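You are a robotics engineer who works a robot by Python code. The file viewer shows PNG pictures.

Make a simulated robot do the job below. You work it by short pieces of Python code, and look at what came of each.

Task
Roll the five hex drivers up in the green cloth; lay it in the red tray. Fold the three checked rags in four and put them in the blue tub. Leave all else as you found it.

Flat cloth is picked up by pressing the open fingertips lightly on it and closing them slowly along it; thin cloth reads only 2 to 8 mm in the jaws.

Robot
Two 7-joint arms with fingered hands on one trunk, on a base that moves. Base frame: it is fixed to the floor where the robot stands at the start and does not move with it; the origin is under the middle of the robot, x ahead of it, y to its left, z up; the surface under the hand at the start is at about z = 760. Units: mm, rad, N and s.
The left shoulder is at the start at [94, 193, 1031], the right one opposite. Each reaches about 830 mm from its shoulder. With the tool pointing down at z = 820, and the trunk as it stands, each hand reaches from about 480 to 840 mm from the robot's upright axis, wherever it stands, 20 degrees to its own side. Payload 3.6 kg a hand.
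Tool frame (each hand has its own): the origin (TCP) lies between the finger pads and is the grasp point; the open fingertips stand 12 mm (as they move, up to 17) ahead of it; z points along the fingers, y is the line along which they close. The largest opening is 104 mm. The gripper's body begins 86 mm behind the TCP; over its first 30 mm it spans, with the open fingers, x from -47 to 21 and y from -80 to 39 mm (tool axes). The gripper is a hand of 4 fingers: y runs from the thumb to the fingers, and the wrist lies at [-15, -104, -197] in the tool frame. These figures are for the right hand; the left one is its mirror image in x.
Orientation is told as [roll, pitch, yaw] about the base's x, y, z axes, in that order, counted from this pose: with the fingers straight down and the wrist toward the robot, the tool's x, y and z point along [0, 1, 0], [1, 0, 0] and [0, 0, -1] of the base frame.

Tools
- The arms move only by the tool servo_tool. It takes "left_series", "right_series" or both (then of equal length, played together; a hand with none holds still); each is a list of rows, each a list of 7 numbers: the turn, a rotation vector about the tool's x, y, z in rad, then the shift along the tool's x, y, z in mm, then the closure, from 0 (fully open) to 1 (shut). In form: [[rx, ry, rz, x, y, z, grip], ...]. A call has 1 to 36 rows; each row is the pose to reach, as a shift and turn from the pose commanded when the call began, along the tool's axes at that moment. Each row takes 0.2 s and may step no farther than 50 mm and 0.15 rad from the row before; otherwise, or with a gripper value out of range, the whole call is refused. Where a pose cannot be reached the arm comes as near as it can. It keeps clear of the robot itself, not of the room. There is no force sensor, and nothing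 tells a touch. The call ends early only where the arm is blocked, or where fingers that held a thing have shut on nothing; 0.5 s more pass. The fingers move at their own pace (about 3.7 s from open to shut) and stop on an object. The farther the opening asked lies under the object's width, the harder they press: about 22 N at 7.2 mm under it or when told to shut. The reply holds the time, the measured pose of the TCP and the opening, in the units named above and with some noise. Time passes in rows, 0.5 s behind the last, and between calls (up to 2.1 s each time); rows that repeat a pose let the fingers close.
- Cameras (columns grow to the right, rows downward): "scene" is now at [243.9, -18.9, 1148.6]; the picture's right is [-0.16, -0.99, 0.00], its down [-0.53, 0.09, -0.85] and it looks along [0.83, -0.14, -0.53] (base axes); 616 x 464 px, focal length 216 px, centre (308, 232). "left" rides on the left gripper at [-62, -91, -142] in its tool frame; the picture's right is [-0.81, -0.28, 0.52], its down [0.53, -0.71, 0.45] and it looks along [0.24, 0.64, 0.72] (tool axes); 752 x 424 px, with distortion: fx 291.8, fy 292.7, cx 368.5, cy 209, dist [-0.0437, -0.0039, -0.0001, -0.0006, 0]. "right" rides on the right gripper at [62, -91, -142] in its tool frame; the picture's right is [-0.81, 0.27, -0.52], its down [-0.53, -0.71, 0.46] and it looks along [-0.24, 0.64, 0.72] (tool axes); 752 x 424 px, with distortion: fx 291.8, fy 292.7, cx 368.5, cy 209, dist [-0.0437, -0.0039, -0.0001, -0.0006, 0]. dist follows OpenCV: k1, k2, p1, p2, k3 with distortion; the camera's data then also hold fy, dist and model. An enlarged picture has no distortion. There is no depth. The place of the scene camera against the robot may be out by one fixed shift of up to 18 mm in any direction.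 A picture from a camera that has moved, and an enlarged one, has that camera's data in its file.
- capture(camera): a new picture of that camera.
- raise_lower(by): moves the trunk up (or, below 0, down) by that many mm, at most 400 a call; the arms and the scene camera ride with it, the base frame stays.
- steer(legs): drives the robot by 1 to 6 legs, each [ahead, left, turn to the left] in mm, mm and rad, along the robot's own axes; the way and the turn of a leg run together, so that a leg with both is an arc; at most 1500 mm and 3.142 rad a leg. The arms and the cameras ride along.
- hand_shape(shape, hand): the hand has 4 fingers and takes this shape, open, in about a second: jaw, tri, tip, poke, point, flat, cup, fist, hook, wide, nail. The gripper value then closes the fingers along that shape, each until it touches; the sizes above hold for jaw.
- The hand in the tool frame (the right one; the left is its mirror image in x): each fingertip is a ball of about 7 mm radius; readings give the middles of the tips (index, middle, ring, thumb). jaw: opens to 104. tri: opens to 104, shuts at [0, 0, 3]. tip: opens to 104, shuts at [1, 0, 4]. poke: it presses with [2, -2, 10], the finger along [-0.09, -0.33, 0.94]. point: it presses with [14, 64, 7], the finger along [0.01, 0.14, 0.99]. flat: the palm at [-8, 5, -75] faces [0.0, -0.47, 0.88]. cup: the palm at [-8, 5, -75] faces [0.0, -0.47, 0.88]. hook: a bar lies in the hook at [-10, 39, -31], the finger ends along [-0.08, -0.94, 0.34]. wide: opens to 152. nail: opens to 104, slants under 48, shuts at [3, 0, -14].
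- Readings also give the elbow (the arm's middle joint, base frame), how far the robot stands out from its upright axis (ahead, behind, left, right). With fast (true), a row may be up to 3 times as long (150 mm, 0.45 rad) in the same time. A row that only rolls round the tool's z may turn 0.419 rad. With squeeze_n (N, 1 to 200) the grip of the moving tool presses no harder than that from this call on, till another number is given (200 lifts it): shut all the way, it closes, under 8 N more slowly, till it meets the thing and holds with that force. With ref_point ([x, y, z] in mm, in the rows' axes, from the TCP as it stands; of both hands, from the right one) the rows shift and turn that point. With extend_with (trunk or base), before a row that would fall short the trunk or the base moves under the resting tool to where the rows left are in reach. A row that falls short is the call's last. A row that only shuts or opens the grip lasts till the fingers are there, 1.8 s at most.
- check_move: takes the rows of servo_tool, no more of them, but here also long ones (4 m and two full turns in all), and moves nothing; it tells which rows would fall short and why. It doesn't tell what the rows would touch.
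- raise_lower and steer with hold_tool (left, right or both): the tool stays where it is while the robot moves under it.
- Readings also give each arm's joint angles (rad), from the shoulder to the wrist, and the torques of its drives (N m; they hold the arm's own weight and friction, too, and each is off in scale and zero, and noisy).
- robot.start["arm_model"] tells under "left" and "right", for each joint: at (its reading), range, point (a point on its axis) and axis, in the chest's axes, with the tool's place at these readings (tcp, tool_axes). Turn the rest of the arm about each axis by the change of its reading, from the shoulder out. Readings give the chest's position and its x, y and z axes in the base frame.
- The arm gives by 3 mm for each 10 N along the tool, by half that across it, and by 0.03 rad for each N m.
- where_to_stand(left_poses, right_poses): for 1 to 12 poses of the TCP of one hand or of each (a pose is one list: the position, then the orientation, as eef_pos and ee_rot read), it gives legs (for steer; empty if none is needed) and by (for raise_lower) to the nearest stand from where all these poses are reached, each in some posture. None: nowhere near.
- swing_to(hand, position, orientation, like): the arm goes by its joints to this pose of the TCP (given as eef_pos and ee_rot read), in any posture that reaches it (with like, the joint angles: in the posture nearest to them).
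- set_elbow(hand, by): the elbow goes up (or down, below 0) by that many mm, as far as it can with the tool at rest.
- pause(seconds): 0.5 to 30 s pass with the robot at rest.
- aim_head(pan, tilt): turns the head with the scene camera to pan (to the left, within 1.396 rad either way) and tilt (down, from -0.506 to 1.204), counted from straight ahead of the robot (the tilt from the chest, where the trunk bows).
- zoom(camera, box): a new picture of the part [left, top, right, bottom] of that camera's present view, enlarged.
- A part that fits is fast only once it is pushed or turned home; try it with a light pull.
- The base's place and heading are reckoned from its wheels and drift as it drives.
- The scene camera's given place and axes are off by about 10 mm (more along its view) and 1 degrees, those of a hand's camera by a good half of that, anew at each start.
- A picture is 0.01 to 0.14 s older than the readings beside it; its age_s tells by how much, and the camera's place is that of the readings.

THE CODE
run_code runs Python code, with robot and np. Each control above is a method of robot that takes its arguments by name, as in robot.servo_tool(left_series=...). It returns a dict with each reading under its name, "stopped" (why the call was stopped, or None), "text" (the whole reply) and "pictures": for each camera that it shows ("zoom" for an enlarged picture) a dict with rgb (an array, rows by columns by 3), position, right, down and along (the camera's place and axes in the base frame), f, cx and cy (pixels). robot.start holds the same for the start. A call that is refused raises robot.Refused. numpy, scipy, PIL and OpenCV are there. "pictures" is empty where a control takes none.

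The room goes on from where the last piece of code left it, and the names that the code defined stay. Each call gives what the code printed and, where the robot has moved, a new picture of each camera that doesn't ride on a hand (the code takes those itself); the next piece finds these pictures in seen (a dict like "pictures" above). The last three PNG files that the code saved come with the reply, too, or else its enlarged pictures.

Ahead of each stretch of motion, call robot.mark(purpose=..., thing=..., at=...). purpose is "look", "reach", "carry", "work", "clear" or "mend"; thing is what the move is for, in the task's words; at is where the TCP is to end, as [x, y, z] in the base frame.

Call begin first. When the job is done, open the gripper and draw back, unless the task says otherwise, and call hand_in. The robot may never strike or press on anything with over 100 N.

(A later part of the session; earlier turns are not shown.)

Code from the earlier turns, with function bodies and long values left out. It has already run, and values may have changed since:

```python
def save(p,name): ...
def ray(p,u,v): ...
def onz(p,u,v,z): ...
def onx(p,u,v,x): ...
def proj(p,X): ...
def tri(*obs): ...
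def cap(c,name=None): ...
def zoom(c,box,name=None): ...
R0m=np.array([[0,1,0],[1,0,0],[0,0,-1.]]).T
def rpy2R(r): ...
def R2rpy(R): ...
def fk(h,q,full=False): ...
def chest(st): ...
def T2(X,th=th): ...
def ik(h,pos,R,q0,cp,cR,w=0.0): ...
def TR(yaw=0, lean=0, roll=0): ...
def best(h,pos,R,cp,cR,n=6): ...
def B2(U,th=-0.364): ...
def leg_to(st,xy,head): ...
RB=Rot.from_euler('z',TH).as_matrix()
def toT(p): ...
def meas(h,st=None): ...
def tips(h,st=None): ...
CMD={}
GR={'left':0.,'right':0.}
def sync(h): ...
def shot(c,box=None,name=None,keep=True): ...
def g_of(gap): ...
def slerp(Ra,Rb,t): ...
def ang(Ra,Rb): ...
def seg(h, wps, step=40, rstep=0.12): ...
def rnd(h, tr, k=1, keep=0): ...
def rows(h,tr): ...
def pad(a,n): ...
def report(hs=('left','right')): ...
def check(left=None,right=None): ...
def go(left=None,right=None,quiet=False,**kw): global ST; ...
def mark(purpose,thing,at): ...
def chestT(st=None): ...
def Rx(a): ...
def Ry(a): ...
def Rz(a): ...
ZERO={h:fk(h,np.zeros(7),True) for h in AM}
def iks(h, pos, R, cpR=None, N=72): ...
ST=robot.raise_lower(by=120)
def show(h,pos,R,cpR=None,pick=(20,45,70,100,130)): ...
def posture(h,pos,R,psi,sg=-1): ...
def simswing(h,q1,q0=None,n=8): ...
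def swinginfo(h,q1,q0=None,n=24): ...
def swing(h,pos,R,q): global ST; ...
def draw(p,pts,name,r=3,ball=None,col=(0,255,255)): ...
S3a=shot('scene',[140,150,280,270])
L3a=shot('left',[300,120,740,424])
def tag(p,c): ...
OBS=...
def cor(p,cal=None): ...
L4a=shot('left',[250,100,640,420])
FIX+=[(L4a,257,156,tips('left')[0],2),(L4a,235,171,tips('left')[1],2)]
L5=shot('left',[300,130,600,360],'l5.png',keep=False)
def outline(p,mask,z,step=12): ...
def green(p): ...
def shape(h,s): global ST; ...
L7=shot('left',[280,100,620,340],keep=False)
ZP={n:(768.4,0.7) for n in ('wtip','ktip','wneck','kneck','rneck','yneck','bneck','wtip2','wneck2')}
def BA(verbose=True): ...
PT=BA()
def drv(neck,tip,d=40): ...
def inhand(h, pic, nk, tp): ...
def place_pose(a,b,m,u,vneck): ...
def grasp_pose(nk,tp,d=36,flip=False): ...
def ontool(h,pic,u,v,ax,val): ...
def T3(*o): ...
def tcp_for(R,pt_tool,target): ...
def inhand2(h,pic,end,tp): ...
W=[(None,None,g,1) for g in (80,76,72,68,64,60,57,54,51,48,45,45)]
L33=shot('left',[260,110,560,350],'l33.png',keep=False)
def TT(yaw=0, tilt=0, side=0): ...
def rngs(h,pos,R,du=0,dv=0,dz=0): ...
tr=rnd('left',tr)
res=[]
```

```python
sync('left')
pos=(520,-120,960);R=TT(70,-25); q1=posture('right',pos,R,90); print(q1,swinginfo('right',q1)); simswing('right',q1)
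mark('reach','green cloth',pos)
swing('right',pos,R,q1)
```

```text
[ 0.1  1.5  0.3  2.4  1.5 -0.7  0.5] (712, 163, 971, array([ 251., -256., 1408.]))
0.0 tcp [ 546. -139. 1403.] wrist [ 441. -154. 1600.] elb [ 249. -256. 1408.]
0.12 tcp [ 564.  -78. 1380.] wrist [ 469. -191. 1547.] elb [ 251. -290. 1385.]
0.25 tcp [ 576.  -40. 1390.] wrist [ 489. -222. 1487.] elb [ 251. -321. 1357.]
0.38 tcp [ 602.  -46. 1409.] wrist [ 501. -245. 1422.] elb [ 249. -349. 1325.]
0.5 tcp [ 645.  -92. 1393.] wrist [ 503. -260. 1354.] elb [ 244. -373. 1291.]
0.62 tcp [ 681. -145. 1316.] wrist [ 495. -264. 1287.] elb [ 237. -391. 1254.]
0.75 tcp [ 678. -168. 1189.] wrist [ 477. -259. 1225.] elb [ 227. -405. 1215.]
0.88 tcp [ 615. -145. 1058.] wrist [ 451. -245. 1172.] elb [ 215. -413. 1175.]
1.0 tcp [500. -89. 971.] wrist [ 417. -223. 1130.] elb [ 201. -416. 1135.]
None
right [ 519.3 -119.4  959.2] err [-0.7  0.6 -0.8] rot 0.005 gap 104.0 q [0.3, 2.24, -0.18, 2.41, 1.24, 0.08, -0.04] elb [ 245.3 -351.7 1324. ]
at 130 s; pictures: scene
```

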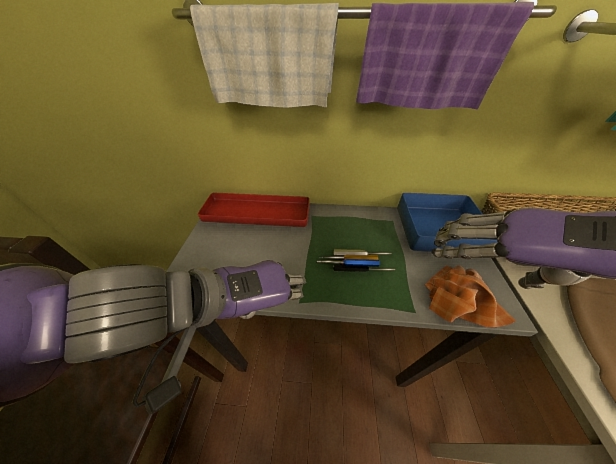

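```python
cp,cR=chestT()
for h in ('left','right'):
    p,R=fk(h,ST[h+'_joint angles']); print(cp+cR@p, meas(h)[0], ang(cR@R,meas(h)[1]))
    print(np.round(ZERO[h][3],3).tolist(), np.round(ZERO[h][2],1).tolist())
    for x in iks(h,*meas(h),N=18):
        p,R=fk(h,x[1])
        if abs(x[1][4])<1.7: print(x[0],np.round(x[1],2).tolist(),x[3].round(),np.linalg.norm(cp+cR@p-meas(h)[0]).round(1))
```

```text
[494.5 187.3 856.4] [494.2 186.9 856.4] 0.003169907875796882
[[0.0, -1.0, 0.0], [1.0, 0.0, -0.0], [0.0, -0.0, 1.0], [0.0, -1.0, -0.0], [-0.0, -0.0, 1.0], [-0.0, -1.0, -0.0], [-0.0, -0.0, 1.0]] [[20.0, 124.6, 0.0], [20.0, 192.6, 0.0], [20.0, 192.6, -93.6], [49.1, 192.5, -312.0], [19.9, 192.6, -404.1], [20.0, 192.7, -600.0], [20.0, 192.7, -655.0]]
-10 [0.44, -0.16, 0.09, 2.51, 0.51, -1.78, -1.13] [177. 234. 835.] 0.1
10 [0.43, 0.16, -0.06, 2.51, 0.62, -1.59, -0.84] [176. 329. 835.] 0.1
30 [0.48, 0.48, -0.21, 2.51, 0.68, -1.38, -0.57] [190. 419. 863.] 0.1
50 [0.6, 0.78, -0.42, 2.51, 0.68, -1.17, -0.29] [218. 492. 917.] 0.1
70 [0.9, 1.04, -0.8, 2.51, 0.6, -0.96, 0.02] [257. 540. 989.] 0.1
90 [1.57, 1.17, -1.55, 2.51, 0.43, -0.79, 0.41] [ 302.  558. 1071.] 0.1
110 [2.26, 1.05, -2.32, 2.51, 0.15, -0.69, 0.89] [ 348.  542. 1154.] 0.1
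110 [-0.88, 2.09, 0.83, 2.51, 0.15, -0.69, 0.89] [ 348.  542. 1154.] 0.1
130 [-0.57, 2.35, 0.43, 2.51, -0.19, -0.7, 1.43] [ 388.  495. 1226.] 0.1
[ 519.  -119.3  958.8] [ 519.3 -119.4  959.2] 0.0007660088404388629
[[0.0, -1.0, 0.0], [-1.0, 0.0, 0.0], [-0.0, -0.0, -1.0], [0.0, -1.0, 0.0], [-0.0, -0.0, -1.0], [-0.0, -1.0, 0.0], [-0.0, 0.0, -1.0]] [[20.0, -124.6, 0.0], [20.0, -192.6, 0.0], [20.0, -192.5, -93.6], [49.1, -192.6, -312.0], [20.0, -192.6, -404.3], [20.0, -192.7, -600.1], [20.1, -192.6, -655.1]]
10 [0.82, 0.32, 0.36, 2.41, 1.14, -1.98, 0.84] [ 287. -210.  871.] 56.9
30 [0.71, 0.61, 0.26, 2.41, 1.27, -1.67, 0.71] [ 250. -290.  903.] 50.1
50 [0.62, 0.92, 0.17, 2.41, 1.36, -1.34, 0.63] [ 221. -356.  963.] 45.1
70 [0.53, 1.23, 0.1, 2.41, 1.44, -1.01, 0.57] [ 205. -399. 1044.] 41.2
90 [0.22, 1.55, 0.25, 2.41, 1.51, -0.68, 0.53] [ 202. -416. 1135.] 38.4
90 [0.22, 1.55, 0.25, 2.41, -1.63, 0.68, -2.62] [ 202. -416. 1135.] 38.3
110 [0.41, 1.86, -0.09, 2.41, 1.6, -0.34, 0.52] [ 214. -404. 1227.] 37.7
110 [0.41, 1.86, -0.09, 2.41, -1.54, 0.34, -2.63] [ 214. -404. 1227.] 37.5
130 [0.32, 2.17, -0.16, 2.41, -0.23, 0.03, -1.41] [ 238. -364. 1308.] 75.6
150 [0.23, 2.48, -0.25, 2.41, -1.6, -0.33, -2.88] [ 273. -301. 1367.] 19.7
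150 [0.23, 2.48, -0.25, 2.41, 1.54, 0.33, 0.26] [ 273. -301. 1367.] 19.9
at 130 s; pictures: none, as the robot has not moved
```

```python
_iks=iks
def iks(h,pos,R,cpR=None,N=72):
    o=_iks(h,pos,R,cpR,N)
    if h=='right':
        for x in o: x[1][6]*=-1
    return o
mark('reach','green cloth',(630,-185,960))
ST=robot.set_elbow(hand='right',by=-320); print(ST['stopped']); 
ST=robot.set_elbow(hand='left',by=-90); print(ST['stopped']); report()
lg=leg_to(ST,B2([202,25,0]),-0.364); print(lg)
if meas('left')[0][2]>840 and (RB.T@np.array(ST['left_elbow']))[0]<250:
    ST=robot.steer(legs=[lg]); sync('left');sync('right'); print(ST['stopped'],RB.T@np.r_[ST['robot x, y, heading'][:2],0],ST['robot x, y, heading'],ST['stands out']); report()
    ST=robot.aim_head(pan=0.0,tilt=1.05)
```

```text
None
None
left [494.1 186.7 856.4] err [0.2 0.1 0. ] rot 0.003 gap 49.6 q [0.69, 0.89, -0.55, 2.51, 0.66, -1.09, -0.17] elb [233.  514.7 943. ]
right [ 519.8 -119.8  960. ] err [-0.2  0.2  0. ] rot 0.003 gap 104.0 q [0.32, 2.19, -0.17, 2.41, 0.44, 0.03, 0.74] elb [ 239.  -360.5 1312. ]
[105.73184548661622, -64.4325020704848, 0.0]
None [211.   22.8   0. ] [205.3, -53.8, -0.365] [470.0, 260.0, 500.0, 530.0]
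left [602.6 122.5 856. ] err [0. 0. 0.] rot 0.0 gap 49.6 q [0.69, 0.9, -0.55, 2.51, 0.65, -1.09, -0.17] elb [340.8 450.9 944. ]
right [ 628.  -184.2  959.7] err [0. 0. 0.] rot 0.0 gap 104.0 q [0.32, 2.19, -0.17, 2.41, 0.44, 0.03, 0.74] elb [ 346.8 -424.3 1312. ]
at 135 s; pictures: scene
```

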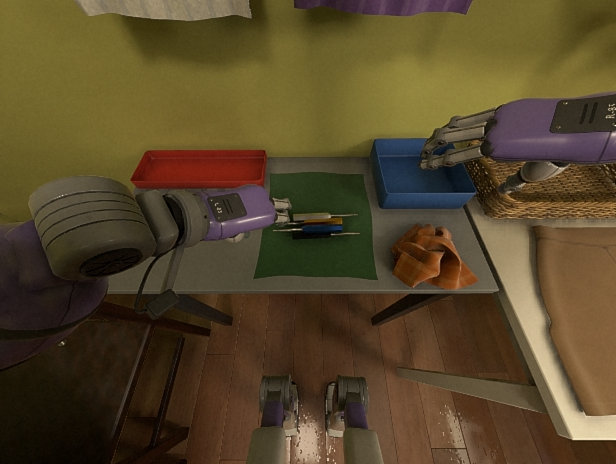

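```python
S35=shot('scene',[235,160,405,290],'s35.png',keep=False); L35=shot('left',name='l35.png',keep=False); R35=shot('right',name='r35.png',keep=False)
for n in ('cFL','cFR','cBL','cBR'): print(n,proj(cor(S35),PT[n]),proj(cor(L35),PT[n]),proj(cor(R35),PT[n]))
```

```text
cFL [ 68.8 428. ] [560.  325.9] [202.9  34.3]
cFR [515.1 430.6] [502.5  47.6] [121.1 188.2]
cBL [129.1  50.4] [323.  329.2] [338.3 156.4]
cBR [461.4  52.3] [346.8 171.3] [331.8 278.2]
at 135 s; pictures: s35.png, l35.png, r35.png
```

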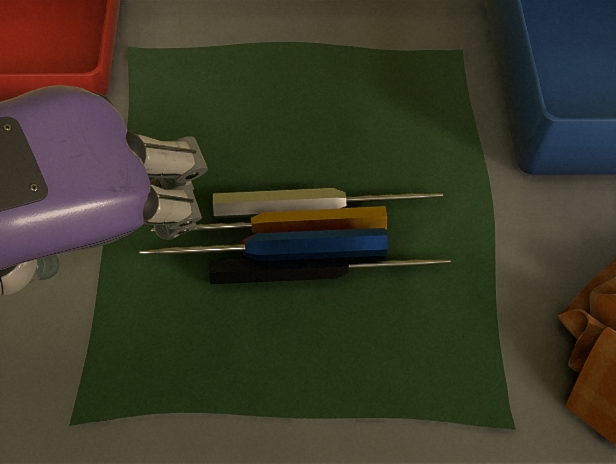

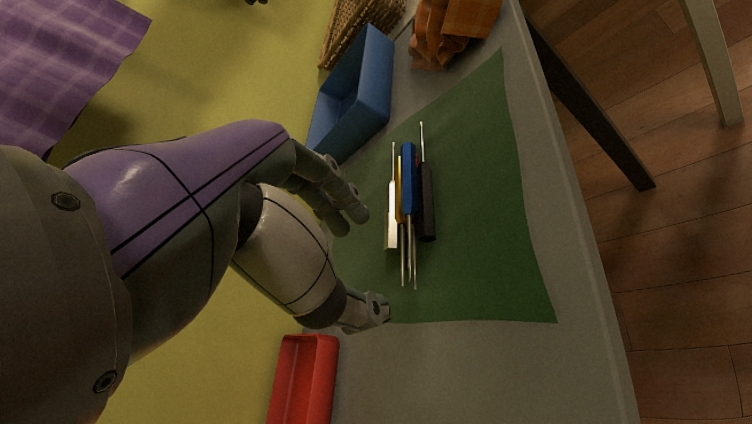

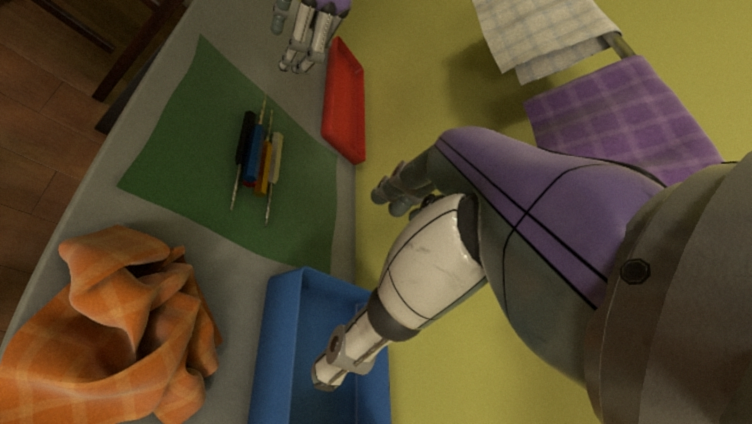

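```python
q=cor(S35)
for n,(u,v,z) in dict(kn=(349,266,769),wn=(346,199,769),bn=(246,247,783),FL=(70,425,762),e1=(110,418,762),e2=(160,413,762),FR=(515,429,762),e3=(470,426,762),e4=(430,422,762),l1=(78,395,762),r1=(510,400,762)).items(): print(n,onz(q,u,v,z))
pos=(550,-80,840);R=TT(90,-30); q1=posture('right',pos,R,50); print(q1,swinginfo('right',q1)); simswing('right',q1,n=4)
mark('reach','green cloth',pos)
shape('right','tip'); shape('left','tip')
swing('right',pos,R,q1)
```

```text
kn [636.2 -10.4 769. ]
wn [686.3 -10.6 769. ]
bn [641.2  53.4 783. ]
FL [535.6 151.4 762. ]
e1 [539.9 129.1 762. ]
e2 [543.1 100.8 762. ]
FR [ 535.7 -100.4  762. ]
e3 [537.2 -75.3 762. ]
e4 [539.3 -52.9 762. ]
l1 [553.4 149.2 762. ]
r1 [ 552.7 -100.   762. ]
Traceback (most recent call last):
  File "code59", line 4, in <module>
    pos=(550,-80,840);R=TT(90,-30); q1=posture('right',pos,R,50); print(q1,swinginfo('right',q1)); simswing('right',q1,n=4)
                                       ~~~~~~~^^^^^^^^^^^^^^^^^^
  File "code12", line 4, in posture
    return min(o,key=lambda x:abs(x[0]-psi))[1]
           ~~~^^^^^^^^^^^^^^^^^^^^^^^^^^^^^^
ValueError: min() iterable argument is empty
at 135 s; pictures: none, as the robot has not moved
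```

```python
for p_,t_ in [((565,-80,815),-22),((548,-75,772),-30),((548,-75,772),-25),((552,-70,795),-25)]: print(p_,t_,rngs('right',p_,TT(90,t_)),rngs('left',(p_[0],47-p_[1],p_[2]),TT(-90,t_)))
pos=(565,-80,815);R=TT(90,-22); q1=posture('right',pos,R,55); print(q1,swinginfo('right',q1)); simswing('right',q1,n=4)
```

```text
(565, -80, 815) -22 (0, 110) (0, 110)
(548, -75, 772) -30 (0, 120) (0, 120)
(548, -75, 772) -25 (0, 120) (0, 120)
(552, -70, 795) -25 (0, 110) (0, 110)
[ 0.6  0.8 -0.4  2.4  1.  -1.2 -0.8] (723, 77, 815, array([ 347., -393., 1312.]))
0.0 tcp [ 628. -184.  960.] wrist [ 525. -287. 1130.] elb [ 347. -425. 1312.]
0.25 tcp [ 651. -215.  932.] wrist [ 513. -295. 1089.] elb [ 323. -470. 1220.]
0.5 tcp [ 641. -215.  881.] wrist [ 506. -279. 1048.] elb [ 309. -479. 1116.]
0.75 tcp [ 609. -166.  833.] wrist [ 504. -240. 1016.] elb [ 308. -453. 1014.]
1.0 tcp [565. -80. 815.] wrist [ 505. -184. 1003.] elb [ 319. -393.  928.]
at 135 s; pictures: none, as the robot has not moved
```

```python
pos=(572,-75,832);R=TT(90,-20); q1=posture('right',pos,R,55); print(q1); simswing('right',q1,n=4)
mark('reach','green cloth',(548,-72,785))
shape('right','tip'); shape('left','tip')
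swing('right',pos,R,q1)
RL,RR=TT(-90,-28),TT(90,-28)
tl=seg('left',[((550,122,790),RL,32,12)]); trr=seg('right',[((548,-71,790),RR,32,12)])
r=check(left=tl,right=trr)
if 'every row' in r['text']: go(left=tl,right=trr)
print(ST['left_fingertips'],ST['right_fingertips'])
L36=shot('left',[280,130,520,370],keep=False); draw(cor(L36),tips('left'),'l36.png',ball=7)
R36=shot('right',[230,130,470,370],keep=False); draw(cor(R36),tips('right'),'r36.png',ball=7)
S36=shot('scene',[215,200,415,330],keep=False); draw(cor(S36),np.r_[tips('left'),tips('right')],'s36.png',ball=7)
```

```text
[ 0.7  0.8 -0.5  2.4  1.  -1.2 -0.7]
0.0 tcp [ 628. -184.  960.] wrist [ 525. -287. 1130.] elb [ 347. -425. 1312.]
0.25 tcp [ 655. -219.  937.] wrist [ 514. -296. 1094.] elb [ 320. -470. 1221.]
0.5 tcp [ 647. -218.  890.] wrist [ 511. -279. 1056.] elb [ 311. -479. 1117.]
0.75 tcp [ 616. -164.  845.] wrist [ 514. -238. 1029.] elb [ 319. -452. 1016.]
1.0 tcp [572. -75. 832.] wrist [ 519. -179. 1022.] elb [ 344. -392.  933.]
tip 97.7 [[-0.4, 58.1, 1.5], [-9.4, -4.2, -42.5], [-25.4, -7.4, -52.5], [0.1, -59.1, 1.6]]
tip 95.5 [[-1.3, 56.8, 2.9], [9.3, -4.1, -42.6], [25.1, -6.5, -54.6], [-0.2, -58.7, 1.9]]
None
right [572.1 -75.3 832.4] err [ 0.1 -0.3  0.4] rot 0.003 gap 97.7 q [0.68, 0.83, -0.47, 2.43, 1.02, -1.25, -0.72] elb [ 343.5 -390.3  931. ]
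12 rows: every row is in reach
left fingertips at the last pose, as now bent (base frame): [[539.0, -134.0, 787.0], [545.0, -73.0, 836.0], [556.0, -73.0, 850.0], [579.0, -26.0, 788.0]]
right fingertips at the last pose, as now bent (base frame): [[508.0, -208.0, 788.0], [472.0, -260.0, 836.0], [480.0, -266.0, 851.0], [466.0, -318.0, 788.0]]
left [549.9 122.4 790. ] err [-0.1  0.4  0. ] rot 0.005 gap 34.8 q [0.62, 1.03, -0.75, 2.47, 0.68, -0.86, -0.61] elb [320.8 475.3 970. ]
right [548.4 -71.5 789.8] err [ 0.4 -0.5 -0.2] rot 0.005 gap 35.1 q [0.42, 0.87, -0.5, 2.47, 0.74, -1.01, -0.8] elb [ 287.1 -396.8  929. ]
[[-0.6, 21.2, 2.8], [8.8, -4.3, -47.8], [24.9, -6.9, -56.3], [-1.4, -23.7, 1.6]] [[-0.2, 24.2, 4.6], [-9.1, -4.5, -47.2], [-25.0, -7.0, -54.8], [0.2, -26.1, 2.7]]
at 144 s; pictures: scene, l36.png, r36.png, s36.png
```

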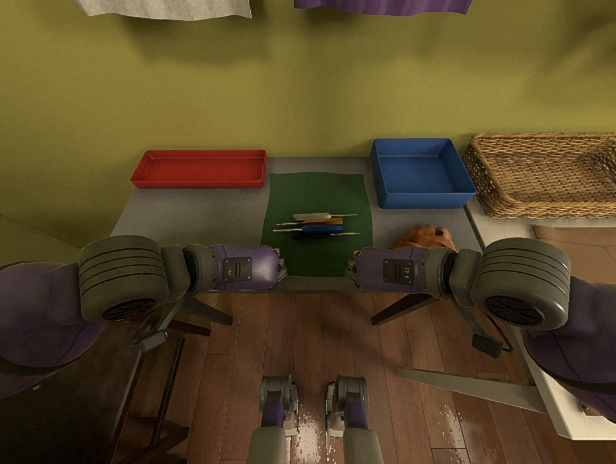

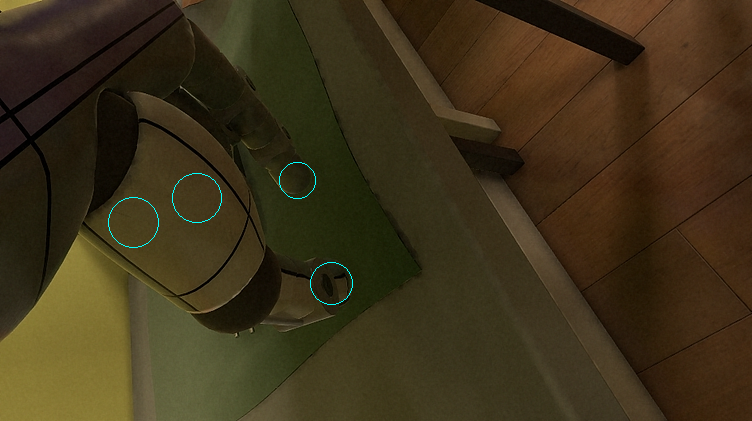

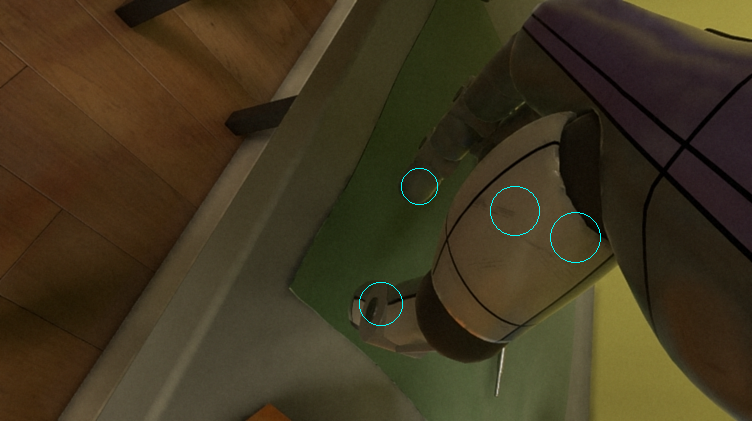

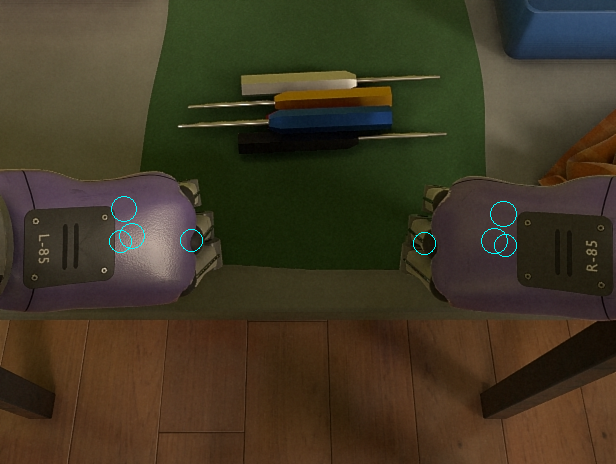

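```python
OBS['cFL2']=[(S35,70,425),(L35,557,322),(R35,200,33),(L36,422,273)]; OBS['cFR2']=[(S35,515,429),(L35,501,46),(R35,117,186),(R36,290,289)]
OBS['ktip2']=[(S35,451,261),(L35,421,122),(R35,231,210),(S36,447,134),(R36,497,396)]; OBS['wtip3']=[(S35,443,195),(L35,393,142),(R35,266,227),(S36,440,77)]
ZP.update(cFL2=(761.8,.8),cFR2=(761.8,.8),ktip2=(768.8,1),wtip3=(768.8,1))
for n in ('wtip','ktip','wneck','kneck','rneck','yneck','bneck','wtip2','wneck2'): ZP[n]=(767.6,0.7)
for n in ('cFL','cFR','cBL','cBR'): ZP[n]=(761.8,0.8)
FIX+=[(R36,422,182,tips('right')[0],3),(L36,297,180,tips('left')[0],3)]
PT=BA(False); print({n:PT[n] for n in ('cFL2','cFR2','ktip2')})
mark('reach','green cloth',(550,118,769))
go(left=seg('left',[((550,118,776),None,32,2),((550,118,769),None,32,2)]),right=seg('right',[((546,-66,776),None,32,2),((546,-66,769),None,32,2)]))
print(tips('left')[[0,3]],tips('right')[[0,3]])
```

```text
{'scene': [-5.1501, 0.0566, 16.0452, -0.0049, -0.0112, -0.0023], 'left': [2.6332, 1.8559, -2.575, -0.006, 0.0032, 0.0033], 'right': [3.2608, -1.721, 5.8144, -0.0039, -0.0045, -0.0002], 'shift': [3.7881, 5.6033, -13.3944], 'odo': [1.1879, 0.1902, 0.0039]}
{'cFL2': array([535.1, 150.5, 761.2]), 'cFR2': array([534.5, -99.8, 762.3]), 'ktip2': array([640.3, -75.4, 769.7])}
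left [549.7 117.6 772. ] err [-0.3 -0.4  3. ] rot 0.009 gap 31.1 q [0.6, 1.0, -0.78, 2.42, 0.64, -0.83, -0.63] elb [317.  468.5 960. ]
right [546.  -65.5 772.3] err [-0.   0.5  3.3] rot 0.004 gap 31.8 q [0.4, 0.84, -0.54, 2.43, 0.69, -0.97, -0.83] elb [ 281.4 -390.4  922. ]
[[551.6  94.4 768. ]
 [551.6 142.  769.6]] [[547.2 -43.7 768.4]
 [547.9 -89.6 769.8]]
at 145 s; pictures: scene
```

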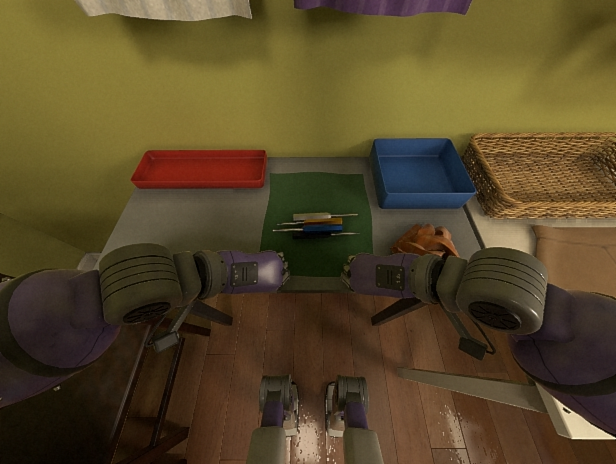

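```python
def pinch_rows(h,dz=0,still='index',n=8,g0=None,extra=3,frac=1.0):
    p,R=CMD[h]; g0=g0 or 104*(1-GR[h]); s={'index':1,'thumb':-1,None:0}[still]*frac; y=R[:,1].copy(); y[2]=0
    W=[(p+[0,0,dz]+s*y*g0/2*(i/n),None,g0*(1-i/n),1) for i in range(1,n+1)]
    return seg(h,W+[(None,None,0,extra)])
mark('work','green cloth',(550,102,770.5))
go(left=pinch_rows('left',1.5),right=pinch_rows('right',1.5),squeeze_n=200)
print(ST['left_fingertips'],ST['right_fingertips'])
L37=shot('left',[280,130,520,370],'l37.png',keep=False);R37=shot('right',[230,130,470,370],'r37.png',keep=False)
```

```text
left [549.7 100.9 772.3] err [-0.3 -1.1  1.8] rot 0.009 gap 0.0 q [0.62, 0.93, -0.8, 2.42, 0.6, -0.89, -0.62] elb [321.  455.1 943. ]
right [546.2 -48.7 773.2] err [0.2 1.3 2.7] rot 0.004 gap 0.0 q [0.43, 0.78, -0.58, 2.43, 0.64, -1.02, -0.81] elb [ 286.5 -375.6  908. ]
[[-1.8, 4.5, 4.1], [9.3, -3.3, -52.7], [25.0, -7.0, -60.4], [3.2, -3.3, 2.1]] [[1.6, 4.4, 3.9], [-8.4, -4.3, -49.8], [-25.2, -7.6, -57.7], [-3.4, -3.3, 3.8]]
at 148 s; pictures: scene, l37.png, r37.png
```

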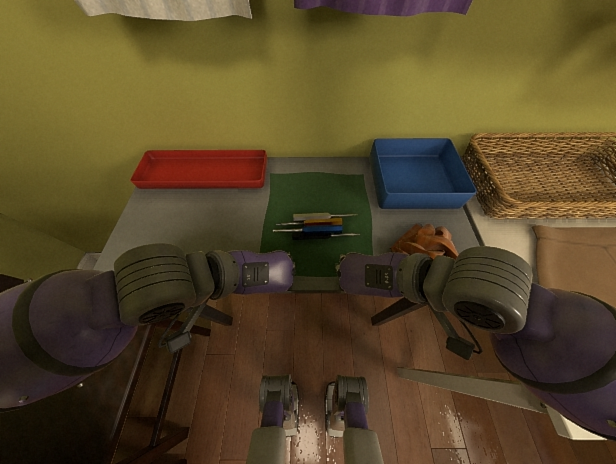

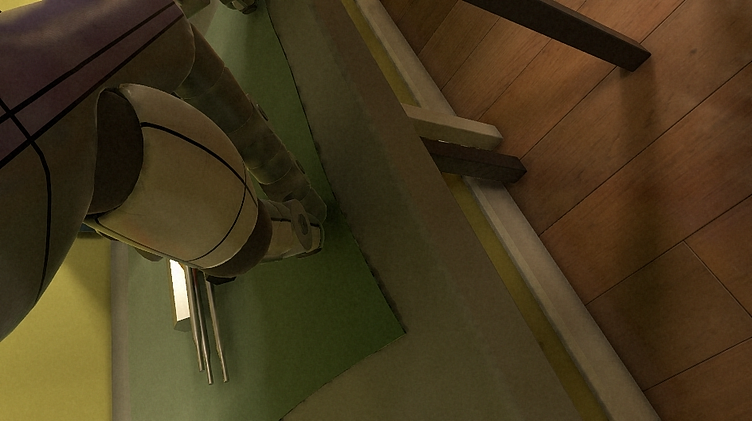

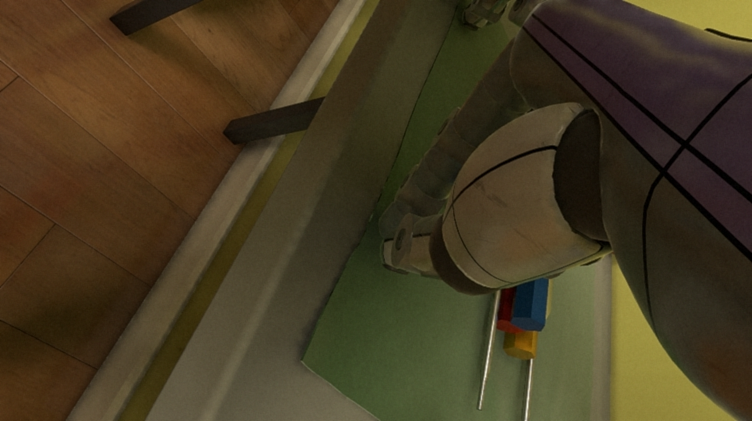

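```python
print(onz(cor(L37),405,334,761.8),onz(cor(R37),301,360,761.8),onz(cor(L36),422,273,761.8),onz(cor(R36),290,289,761.8))
L38=shot('left',[340,215,430,305],keep=False); draw(cor(L38),tips('left'),'l38.png',ball=7)
R38=shot('right',[320,215,410,305],keep=False); draw(cor(R38),tips('right'),'r38.png',ball=7)
R39=shot('right',[370,100,470,170],keep=False); draw(cor(R39),tips('left'),'r39.png',ball=7)
```

```text
[533.5 149.7 761.8] [532.4 -98.  761.8] [534.  151.3 761.8] [534.5 -99.6 761.8]
at 148 s; pictures: l38.png, r38.png, r39.png
```

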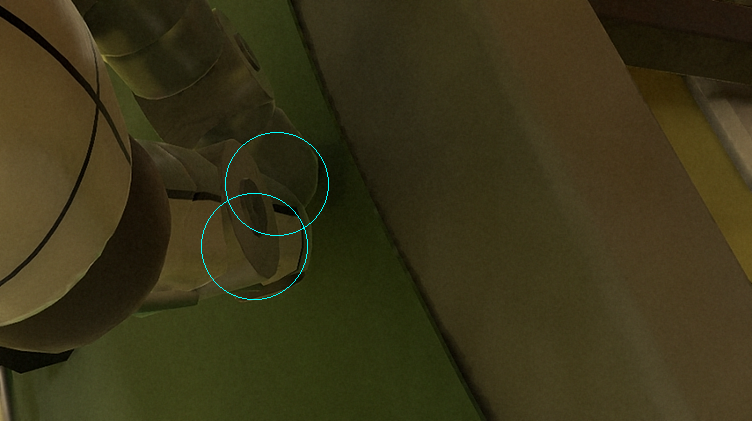

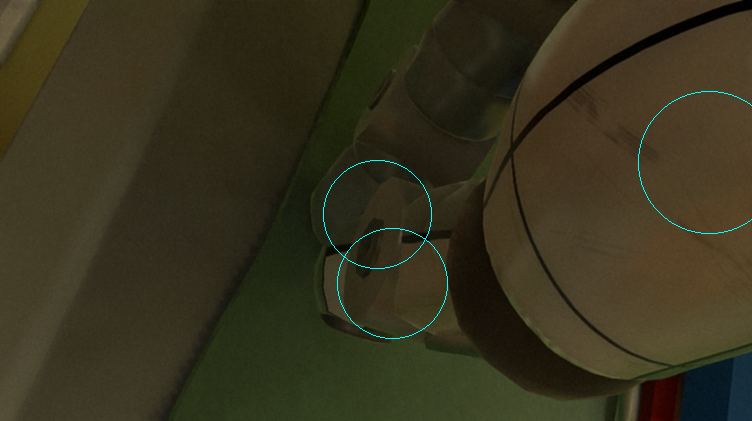

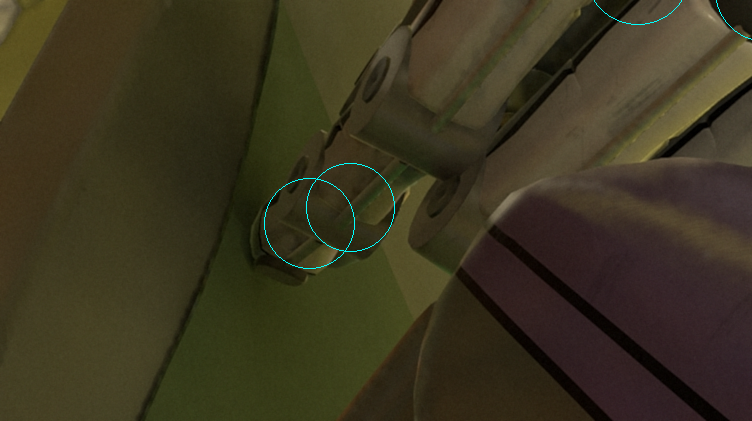

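```python
for nm,pic,pts_ in [('jaw104',S3a,dict(PIP=(378,148),DIP=(419,164),IP=(234,368))),('jaw104L',L3a,dict(IP=(171,259))),('jaw42',L4a,dict(PIP=(224,93),DIP=(251,126),IP=(278,253))),('jaw10',L5,dict(PIP=(170,97),DIP=(209,152),IP=(221,256))),('tri59',L33,dict(PIP=(237,95),DIP=(274,135),IP=(315,349))),('tri40',L7,dict(PIP=(170,117),DIP=(207,161),IP=(237,335))),('tip32',L36,dict(PIP=(249,81),DIP=(287,134),IP=(328,284)))]:
    T=np.array(pic['st']['left_fingertips'])
    print(nm,'index',T[0],'thumb',T[3],{k:ontool('left',pic,*uv,0,(T[3][0] if k=='IP' else T[0][0])-8.5).round(1).tolist() for k,uv in pts_.items()})
```

```text
jaw104 index [-6.2 57.7  2.8] thumb [  0.2 -59.    2.4] {'PIP': [-14.7, 44.8, -34.8], 'DIP': [-14.7, 53.3, -12.9], 'IP': [-8.3, -52.9, -17.4]}
jaw104L index [-6.2 57.7  2.8] thumb [  0.2 -59.    2.4] {'IP': [-8.3, -51.5, -14.4]}
jaw42 index [-5.9 27.9  3.9] thumb [ -0.2 -26.5   3. ] {'PIP': [-14.4, 46.1, -31.0], 'DIP': [-14.4, 35.8, -10.5], 'IP': [-8.7, -36.6, -14.9]}
jaw10 index [-6.2 11.9  3.8] thumb [  0.3 -12.3   3.2] {'PIP': [-14.7, 37.1, -27.1], 'DIP': [-14.7, 21.3, -9.3], 'IP': [-8.2, -19.6, -12.7]}
tri59 index [-7.7 38.8  3.9] thumb [  0.3 -35.6   2.7] {'PIP': [-16.2, 51.1, -31.5], 'DIP': [-16.2, 45.9, -8.9], 'IP': [-8.2, -42.1, -15.6]}
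tri40 index [-8.9 34.8  3.8] thumb [  0.  -24.9   3. ] {'PIP': [-17.4, 47.1, -32.3], 'DIP': [-17.4, 38.3, -11.1], 'IP': [-8.5, -33.5, -14.8]}
tip32 index [-0.6 21.2  2.8] thumb [ -1.4 -23.7   1.6] {'PIP': [-9.1, 47.0, -29.6], 'DIP': [-9.1, 31.2, -11.3], 'IP': [-9.9, -33.6, -19.0]}
at 148 s; pictures: none, as the robot has not moved
```

```python
mark('mend','green cloth',(555,-42,772))
go(left=seg('left',[((552,112,785),None,6,1),((560,150,805),TT(-82,-8),20,3)]),right=seg('right',[((547,-49,785),None,6,1),((556,-45,800),TT(82,-8),20,3)]))
shape('right','jaw'); shape('left','jaw')
RR=TR(82); P=tcp_for(RR,(0,-53,3),(547,-91,769)); print(P)
tr=seg('right',[((P[0],P[1],782),RR,92,2),((P[0],P[1],771.5),None,92,3)])
r=check(right=tr)
if 'every row' in r['text']: go(right=tr)
print(ST['right_fingertips'],tips('right'))
R40=shot('right',[230,130,510,410],'r40.png',keep=False); L40=shot('left',[330,20,600,260],'l40.png',keep=False)
```

```text
left [560.2 150.2 804.8] err [ 0.2  0.2 -0.2] rot 0.003 gap 21.8 q [0.81, 1.06, -0.69, 2.33, 1.18, -1.02, -0.55] elb [351.  480.4 989. ]
right [556.4 -45.  799.6] err [ 0.4  0.  -0.4] rot 0.007 gap 19.6 q [0.67, 0.67, -0.52, 2.34, 0.96, -1.36, -0.56] elb [ 346.2 -349.7  896. ]
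jaw 93.6 [[4.6, 57.9, 2.9], [-12.1, 50.7, 3.3], [-28.7, 51.6, 2.0], [0.7, -58.9, 2.4]]
jaw 98.8 [[-6.1, 57.4, 2.6], [11.4, 50.5, 4.7], [27.8, 49.5, 2.4], [0.7, -58.1, 2.5]]
[554.4 -38.5 772. ]
5 rows: every row is in reach
right fingertips at the last pose, as now bent (base frame): [[527.0, -180.0, 769.0], [543.0, -187.0, 768.0], [557.0, -195.0, 772.0], [475.0, -286.0, 771.0]]
right [555.  -38.3 772.2] err [0.6 0.2 0.7] rot 0.005 gap 91.4 q [0.7, 0.62, -0.56, 2.2, 1.02, -1.38, -0.57] elb [ 354.2 -337.   889. ]
[[6.5, 53.2, 3.8], [-11.5, 53.5, 4.8], [-27.3, 53.5, -0.3], [0.5, -54.2, 2.9]] [[556.1  15.3 768.7]
 [574.   13.  767.7]
 [589.6  10.8 772.8]
 [546.9 -91.9 769. ]]
at 153 s; pictures: scene, r40.png, l40.png
```

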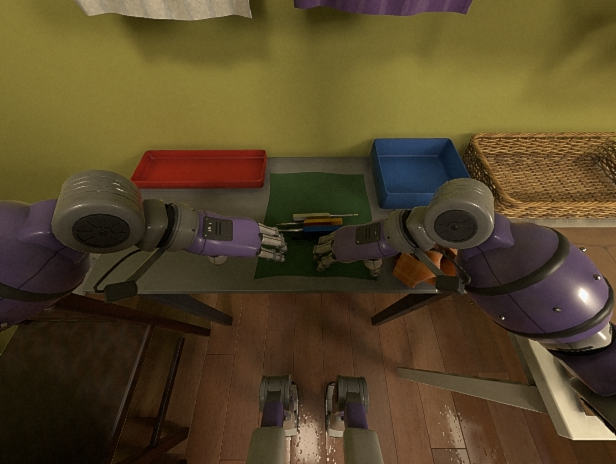

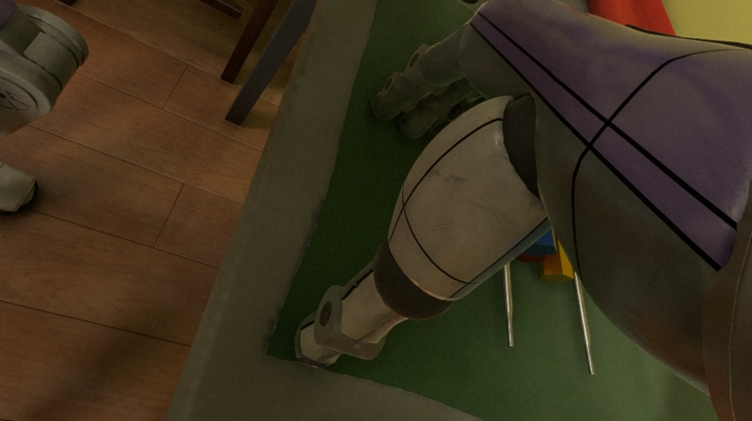

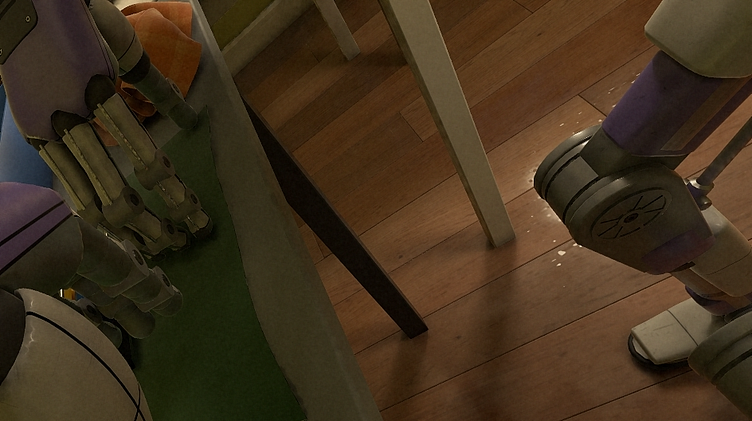

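```python
mark('work','green cloth',(P[0],P[1],770.5))
go(right=seg('right',[((P[0],P[1],770.5),None,89,1),((P[0],P[1]+0.3,770.5),None,55,10)]))
print(ST['right_fingertips'])
R41=shot('right',[230,130,510,410],'r41.png',keep=False); L41=shot('left',[330,30,480,230],'l41.png',keep=False)
```

```text
right [555.3 -37.7 771.9] err [0.9 0.5 1.4] rot 0.008 gap 38.1 q [0.7, 0.62, -0.56, 2.2, 1.02, -1.38, -0.57] elb [ 354.2 -337.   889. ]
[[6.5, 24.8, 3.1], [-10.7, 28.3, 2.6], [-28.1, 24.5, -0.6], [1.2, -20.6, 2.0]]
at 159 s; pictures: scene, r41.png, l41.png
```

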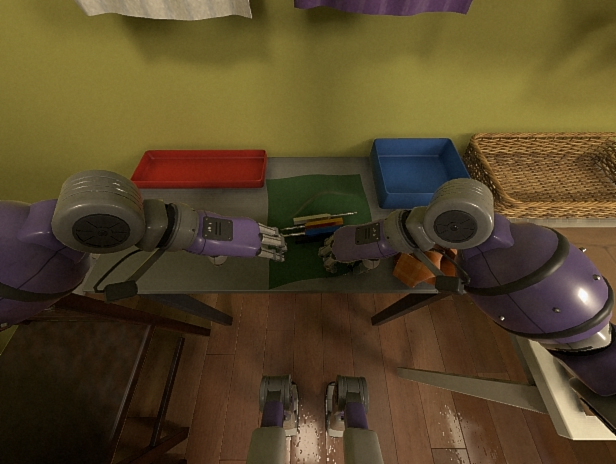

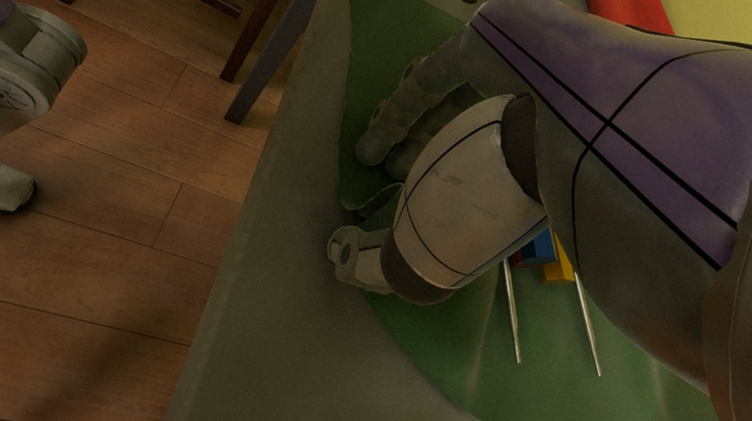

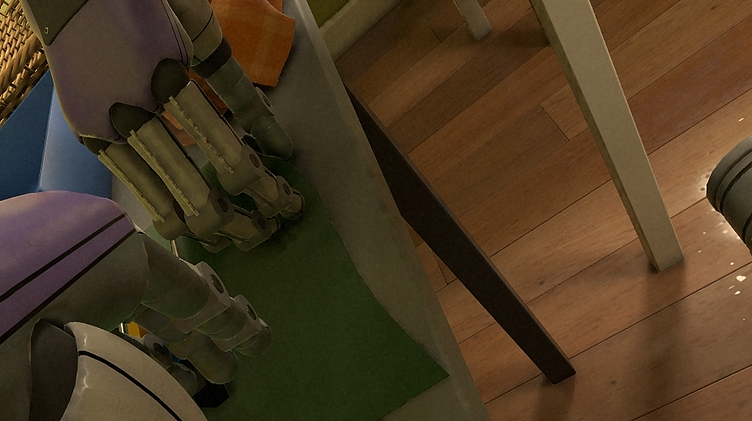

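```python
S42=shot('scene',[245,160,415,300],'s42.png',keep=False); R42=shot('right',[330,210,450,330],'r42.png',keep=False)
```

```text
at 159 s; pictures: s42.png, r42.png
```

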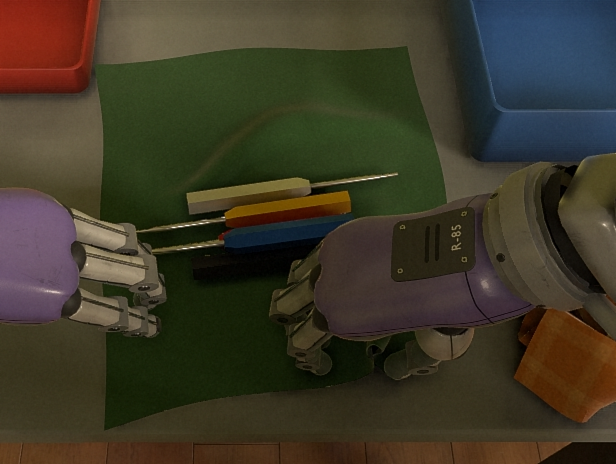

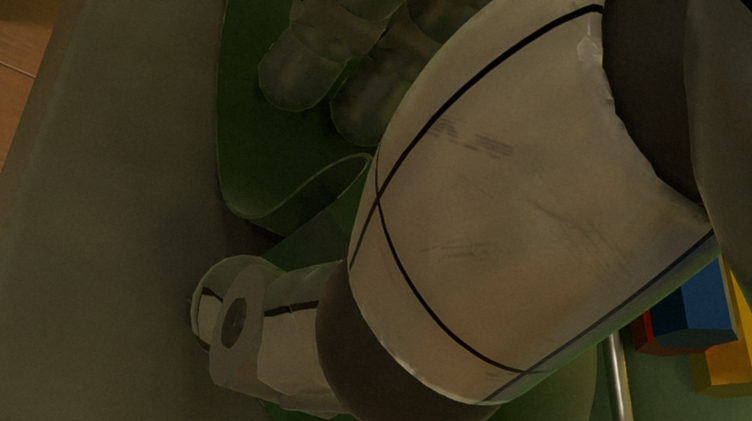

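```python
mark('mend','green cloth',(P[0],P[1],771))
go(right=seg('right',[((P[0],P[1]+2,771),None,92,11)]))
print(ST['right_fingertips'])
S43=shot('scene',[245,160,415,300],'s43.png',keep=False); R43=shot('right',[230,130,510,410],'r43.png',keep=False)
```

```text
right [555.1 -36.4 772. ] err [0.8 0.1 1. ] rot 0.006 gap 90.7 q [0.7, 0.62, -0.56, 2.2, 1.02, -1.38, -0.56] elb [ 354.8 -335.7  888. ]
[[5.7, 53.1, 3.9], [-11.3, 55.0, 3.9], [-27.6, 53.4, -0.1], [0.7, -53.5, 3.5]]
at 162 s; pictures: scene, s43.png, r43.png
```

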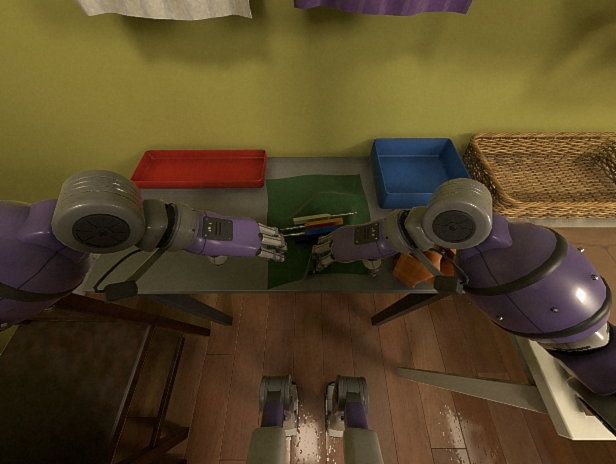

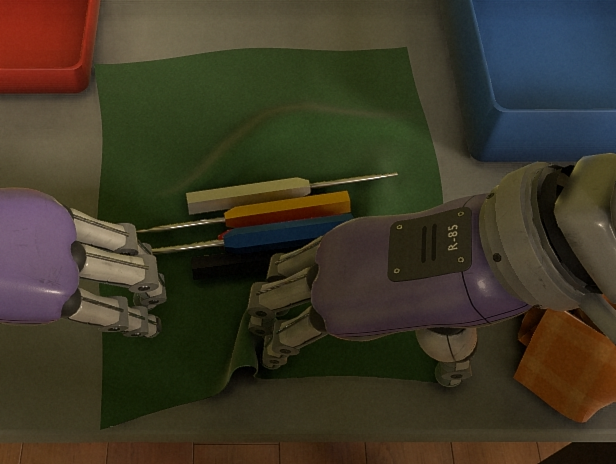

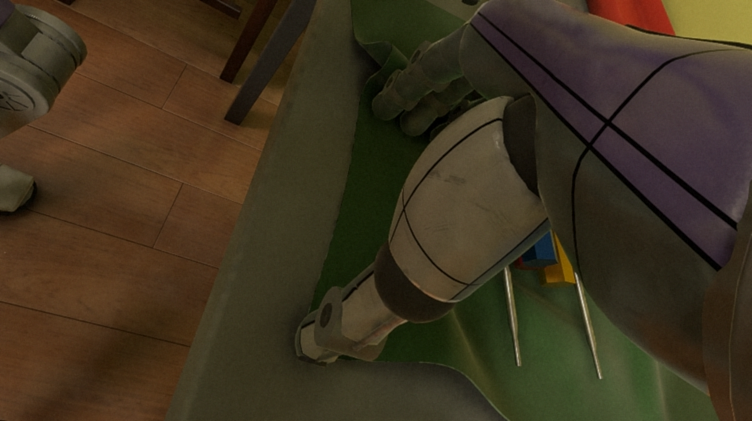

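```python
q=cor(S43)
for n,(u,v,z) in dict(FL=(100,428,762),pl=(215,397,762),pr=(262,379,762),e=(330,376,762),FR=(436,382,762),kn=(193,268,769),BL=(95,66,762),BR=(407,47,762)).items(): print(n,onz(q,u,v,z))
RL=TR(-82,3); fm=(2.5,58.5,3.5)
A1=tcp_for(RL,fm,(577,104,785)); A2=tcp_for(RL,fm,(577,104,766.8)); A3=tcp_for(RL,fm,(585,125,766.8)); print(A1,A2,A3)
mark('mend','green cloth',A3)
tl=seg('left',[(A1,RL,None,2),(A2+[0,0,5],None,None,1),(A2,None,None,1),(A3,None,None,4)])
r=check(left=tl)
if 'every row' in r['text']: go(left=tl)
S44=shot('scene',[235,160,415,300],'s44.png',keep=False); print(tips('left'))
```

```text
FL [515.4 120.6 762. ]
pl [534.8  52.5 762. ]
pr [546.3  23.9 762. ]
e [548.5 -18.  762. ]
FR [545.2 -82.7 762. ]
kn [619.2  68.8 769. ]
BL [802.7 154.4 762. ]
BR [823.6 -95.1 762. ]
[566.4 161.3 791.6] [566.4 161.3 773.4] [574.4 182.3 773.4]
8 rows: every row is in reach
left fingertips at the last pose, as now bent (base frame): [[583.0, -90.0, 767.0], [599.0, -93.0, 766.0], [616.0, -97.0, 769.0], [615.0, 25.0, 774.0]]
left [574.  181.5 774.2] err [-0.4 -0.8  0.8] rot 0.009 gap 101.8 q [0.87, 1.03, -0.71, 2.13, 1.34, -1.11, -0.68] elb [362.5 475.3 985. ]
[[575.8 122.5 769.1]
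 [593.7 124.  767.6]
 [609.8 127.  770.8]
 [565.6 240.7 775.1]]
at 164 s; pictures: scene, s44.png
```

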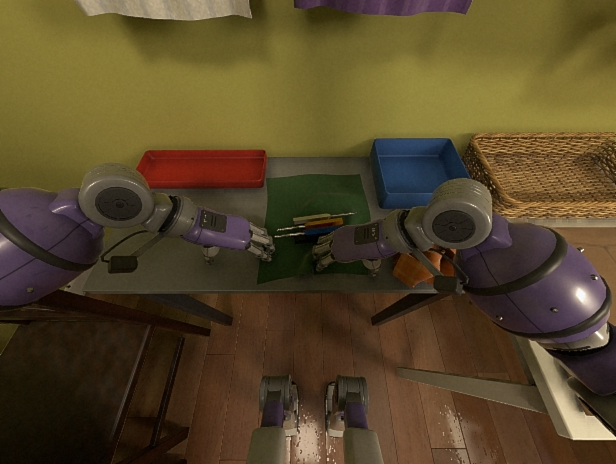

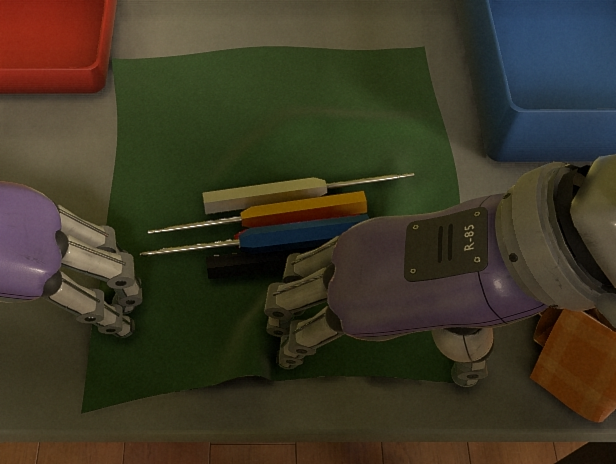

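```python
q=cor(S44)
for n,(u,v,z) in dict(FL=(82,411,762),m=(200,386,762),e=(330,376,762),FR=(452,384,762),edge=(300,425,760.4),wt=(414,175,769),wn=(327,187,769)).items(): print(n,onz(q,u,v,z))
pl,pr=CMD['left'][0],CMD['right'][0]
mark('work','green cloth',pl+[-40,8,0])
go(left=seg('left',[(pl+[-4,5,0],None,None,1),(pl+[-40,9,0],TR(-88,3),None,6)]),right=seg('right',[(pr+[-6,0,0],None,None,1),(pr+[-57,6,0],TR(76),None,6)]))
S45=shot('scene',[235,175,415,335],'s45.png',keep=False); L45=shot('left',[330,30,600,330],'l45.png',keep=False); print(tips('left'),tips('right'))
```

```text
FL [525.4 142.5 762. ]
m [541.4  72.  762. ]
e [548.4  -7.9 762. ]
FR [543.8 -82.3 762. ]
edge [518.4  11.2 760.4]
wt [693.9 -73.  769. ]
wn [683.4 -11.1 769. ]
left [535.1 191.9 774.8] err [0.7 0.6 1.4] rot 0.005 gap 101.8 q [0.79, 1.13, -0.7, 2.22, 1.4, -1.07, -0.78] elb [ 343.5  491.5 1005. ]
right [498.  -30.8 772.4] err [ 0.6 -0.3  1.4] rot 0.005 gap 90.3 q [0.52, 0.66, -0.57, 2.41, 0.83, -1.34, -0.39] elb [ 305.5 -347.   887. ]
[[531.  133.  769.6]
 [548.1 134.7 767.7]
 [565.2 134.  771.1]
 [532.8 251.6 775.8]] [[505.5  22.1 768.7]
 [521.7  18.  768.5]
 [537.8  14.2 772.8]
 [484.3 -82.5 768.7]]
at 166 s; pictures: scene, s45.png, l45.png
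```

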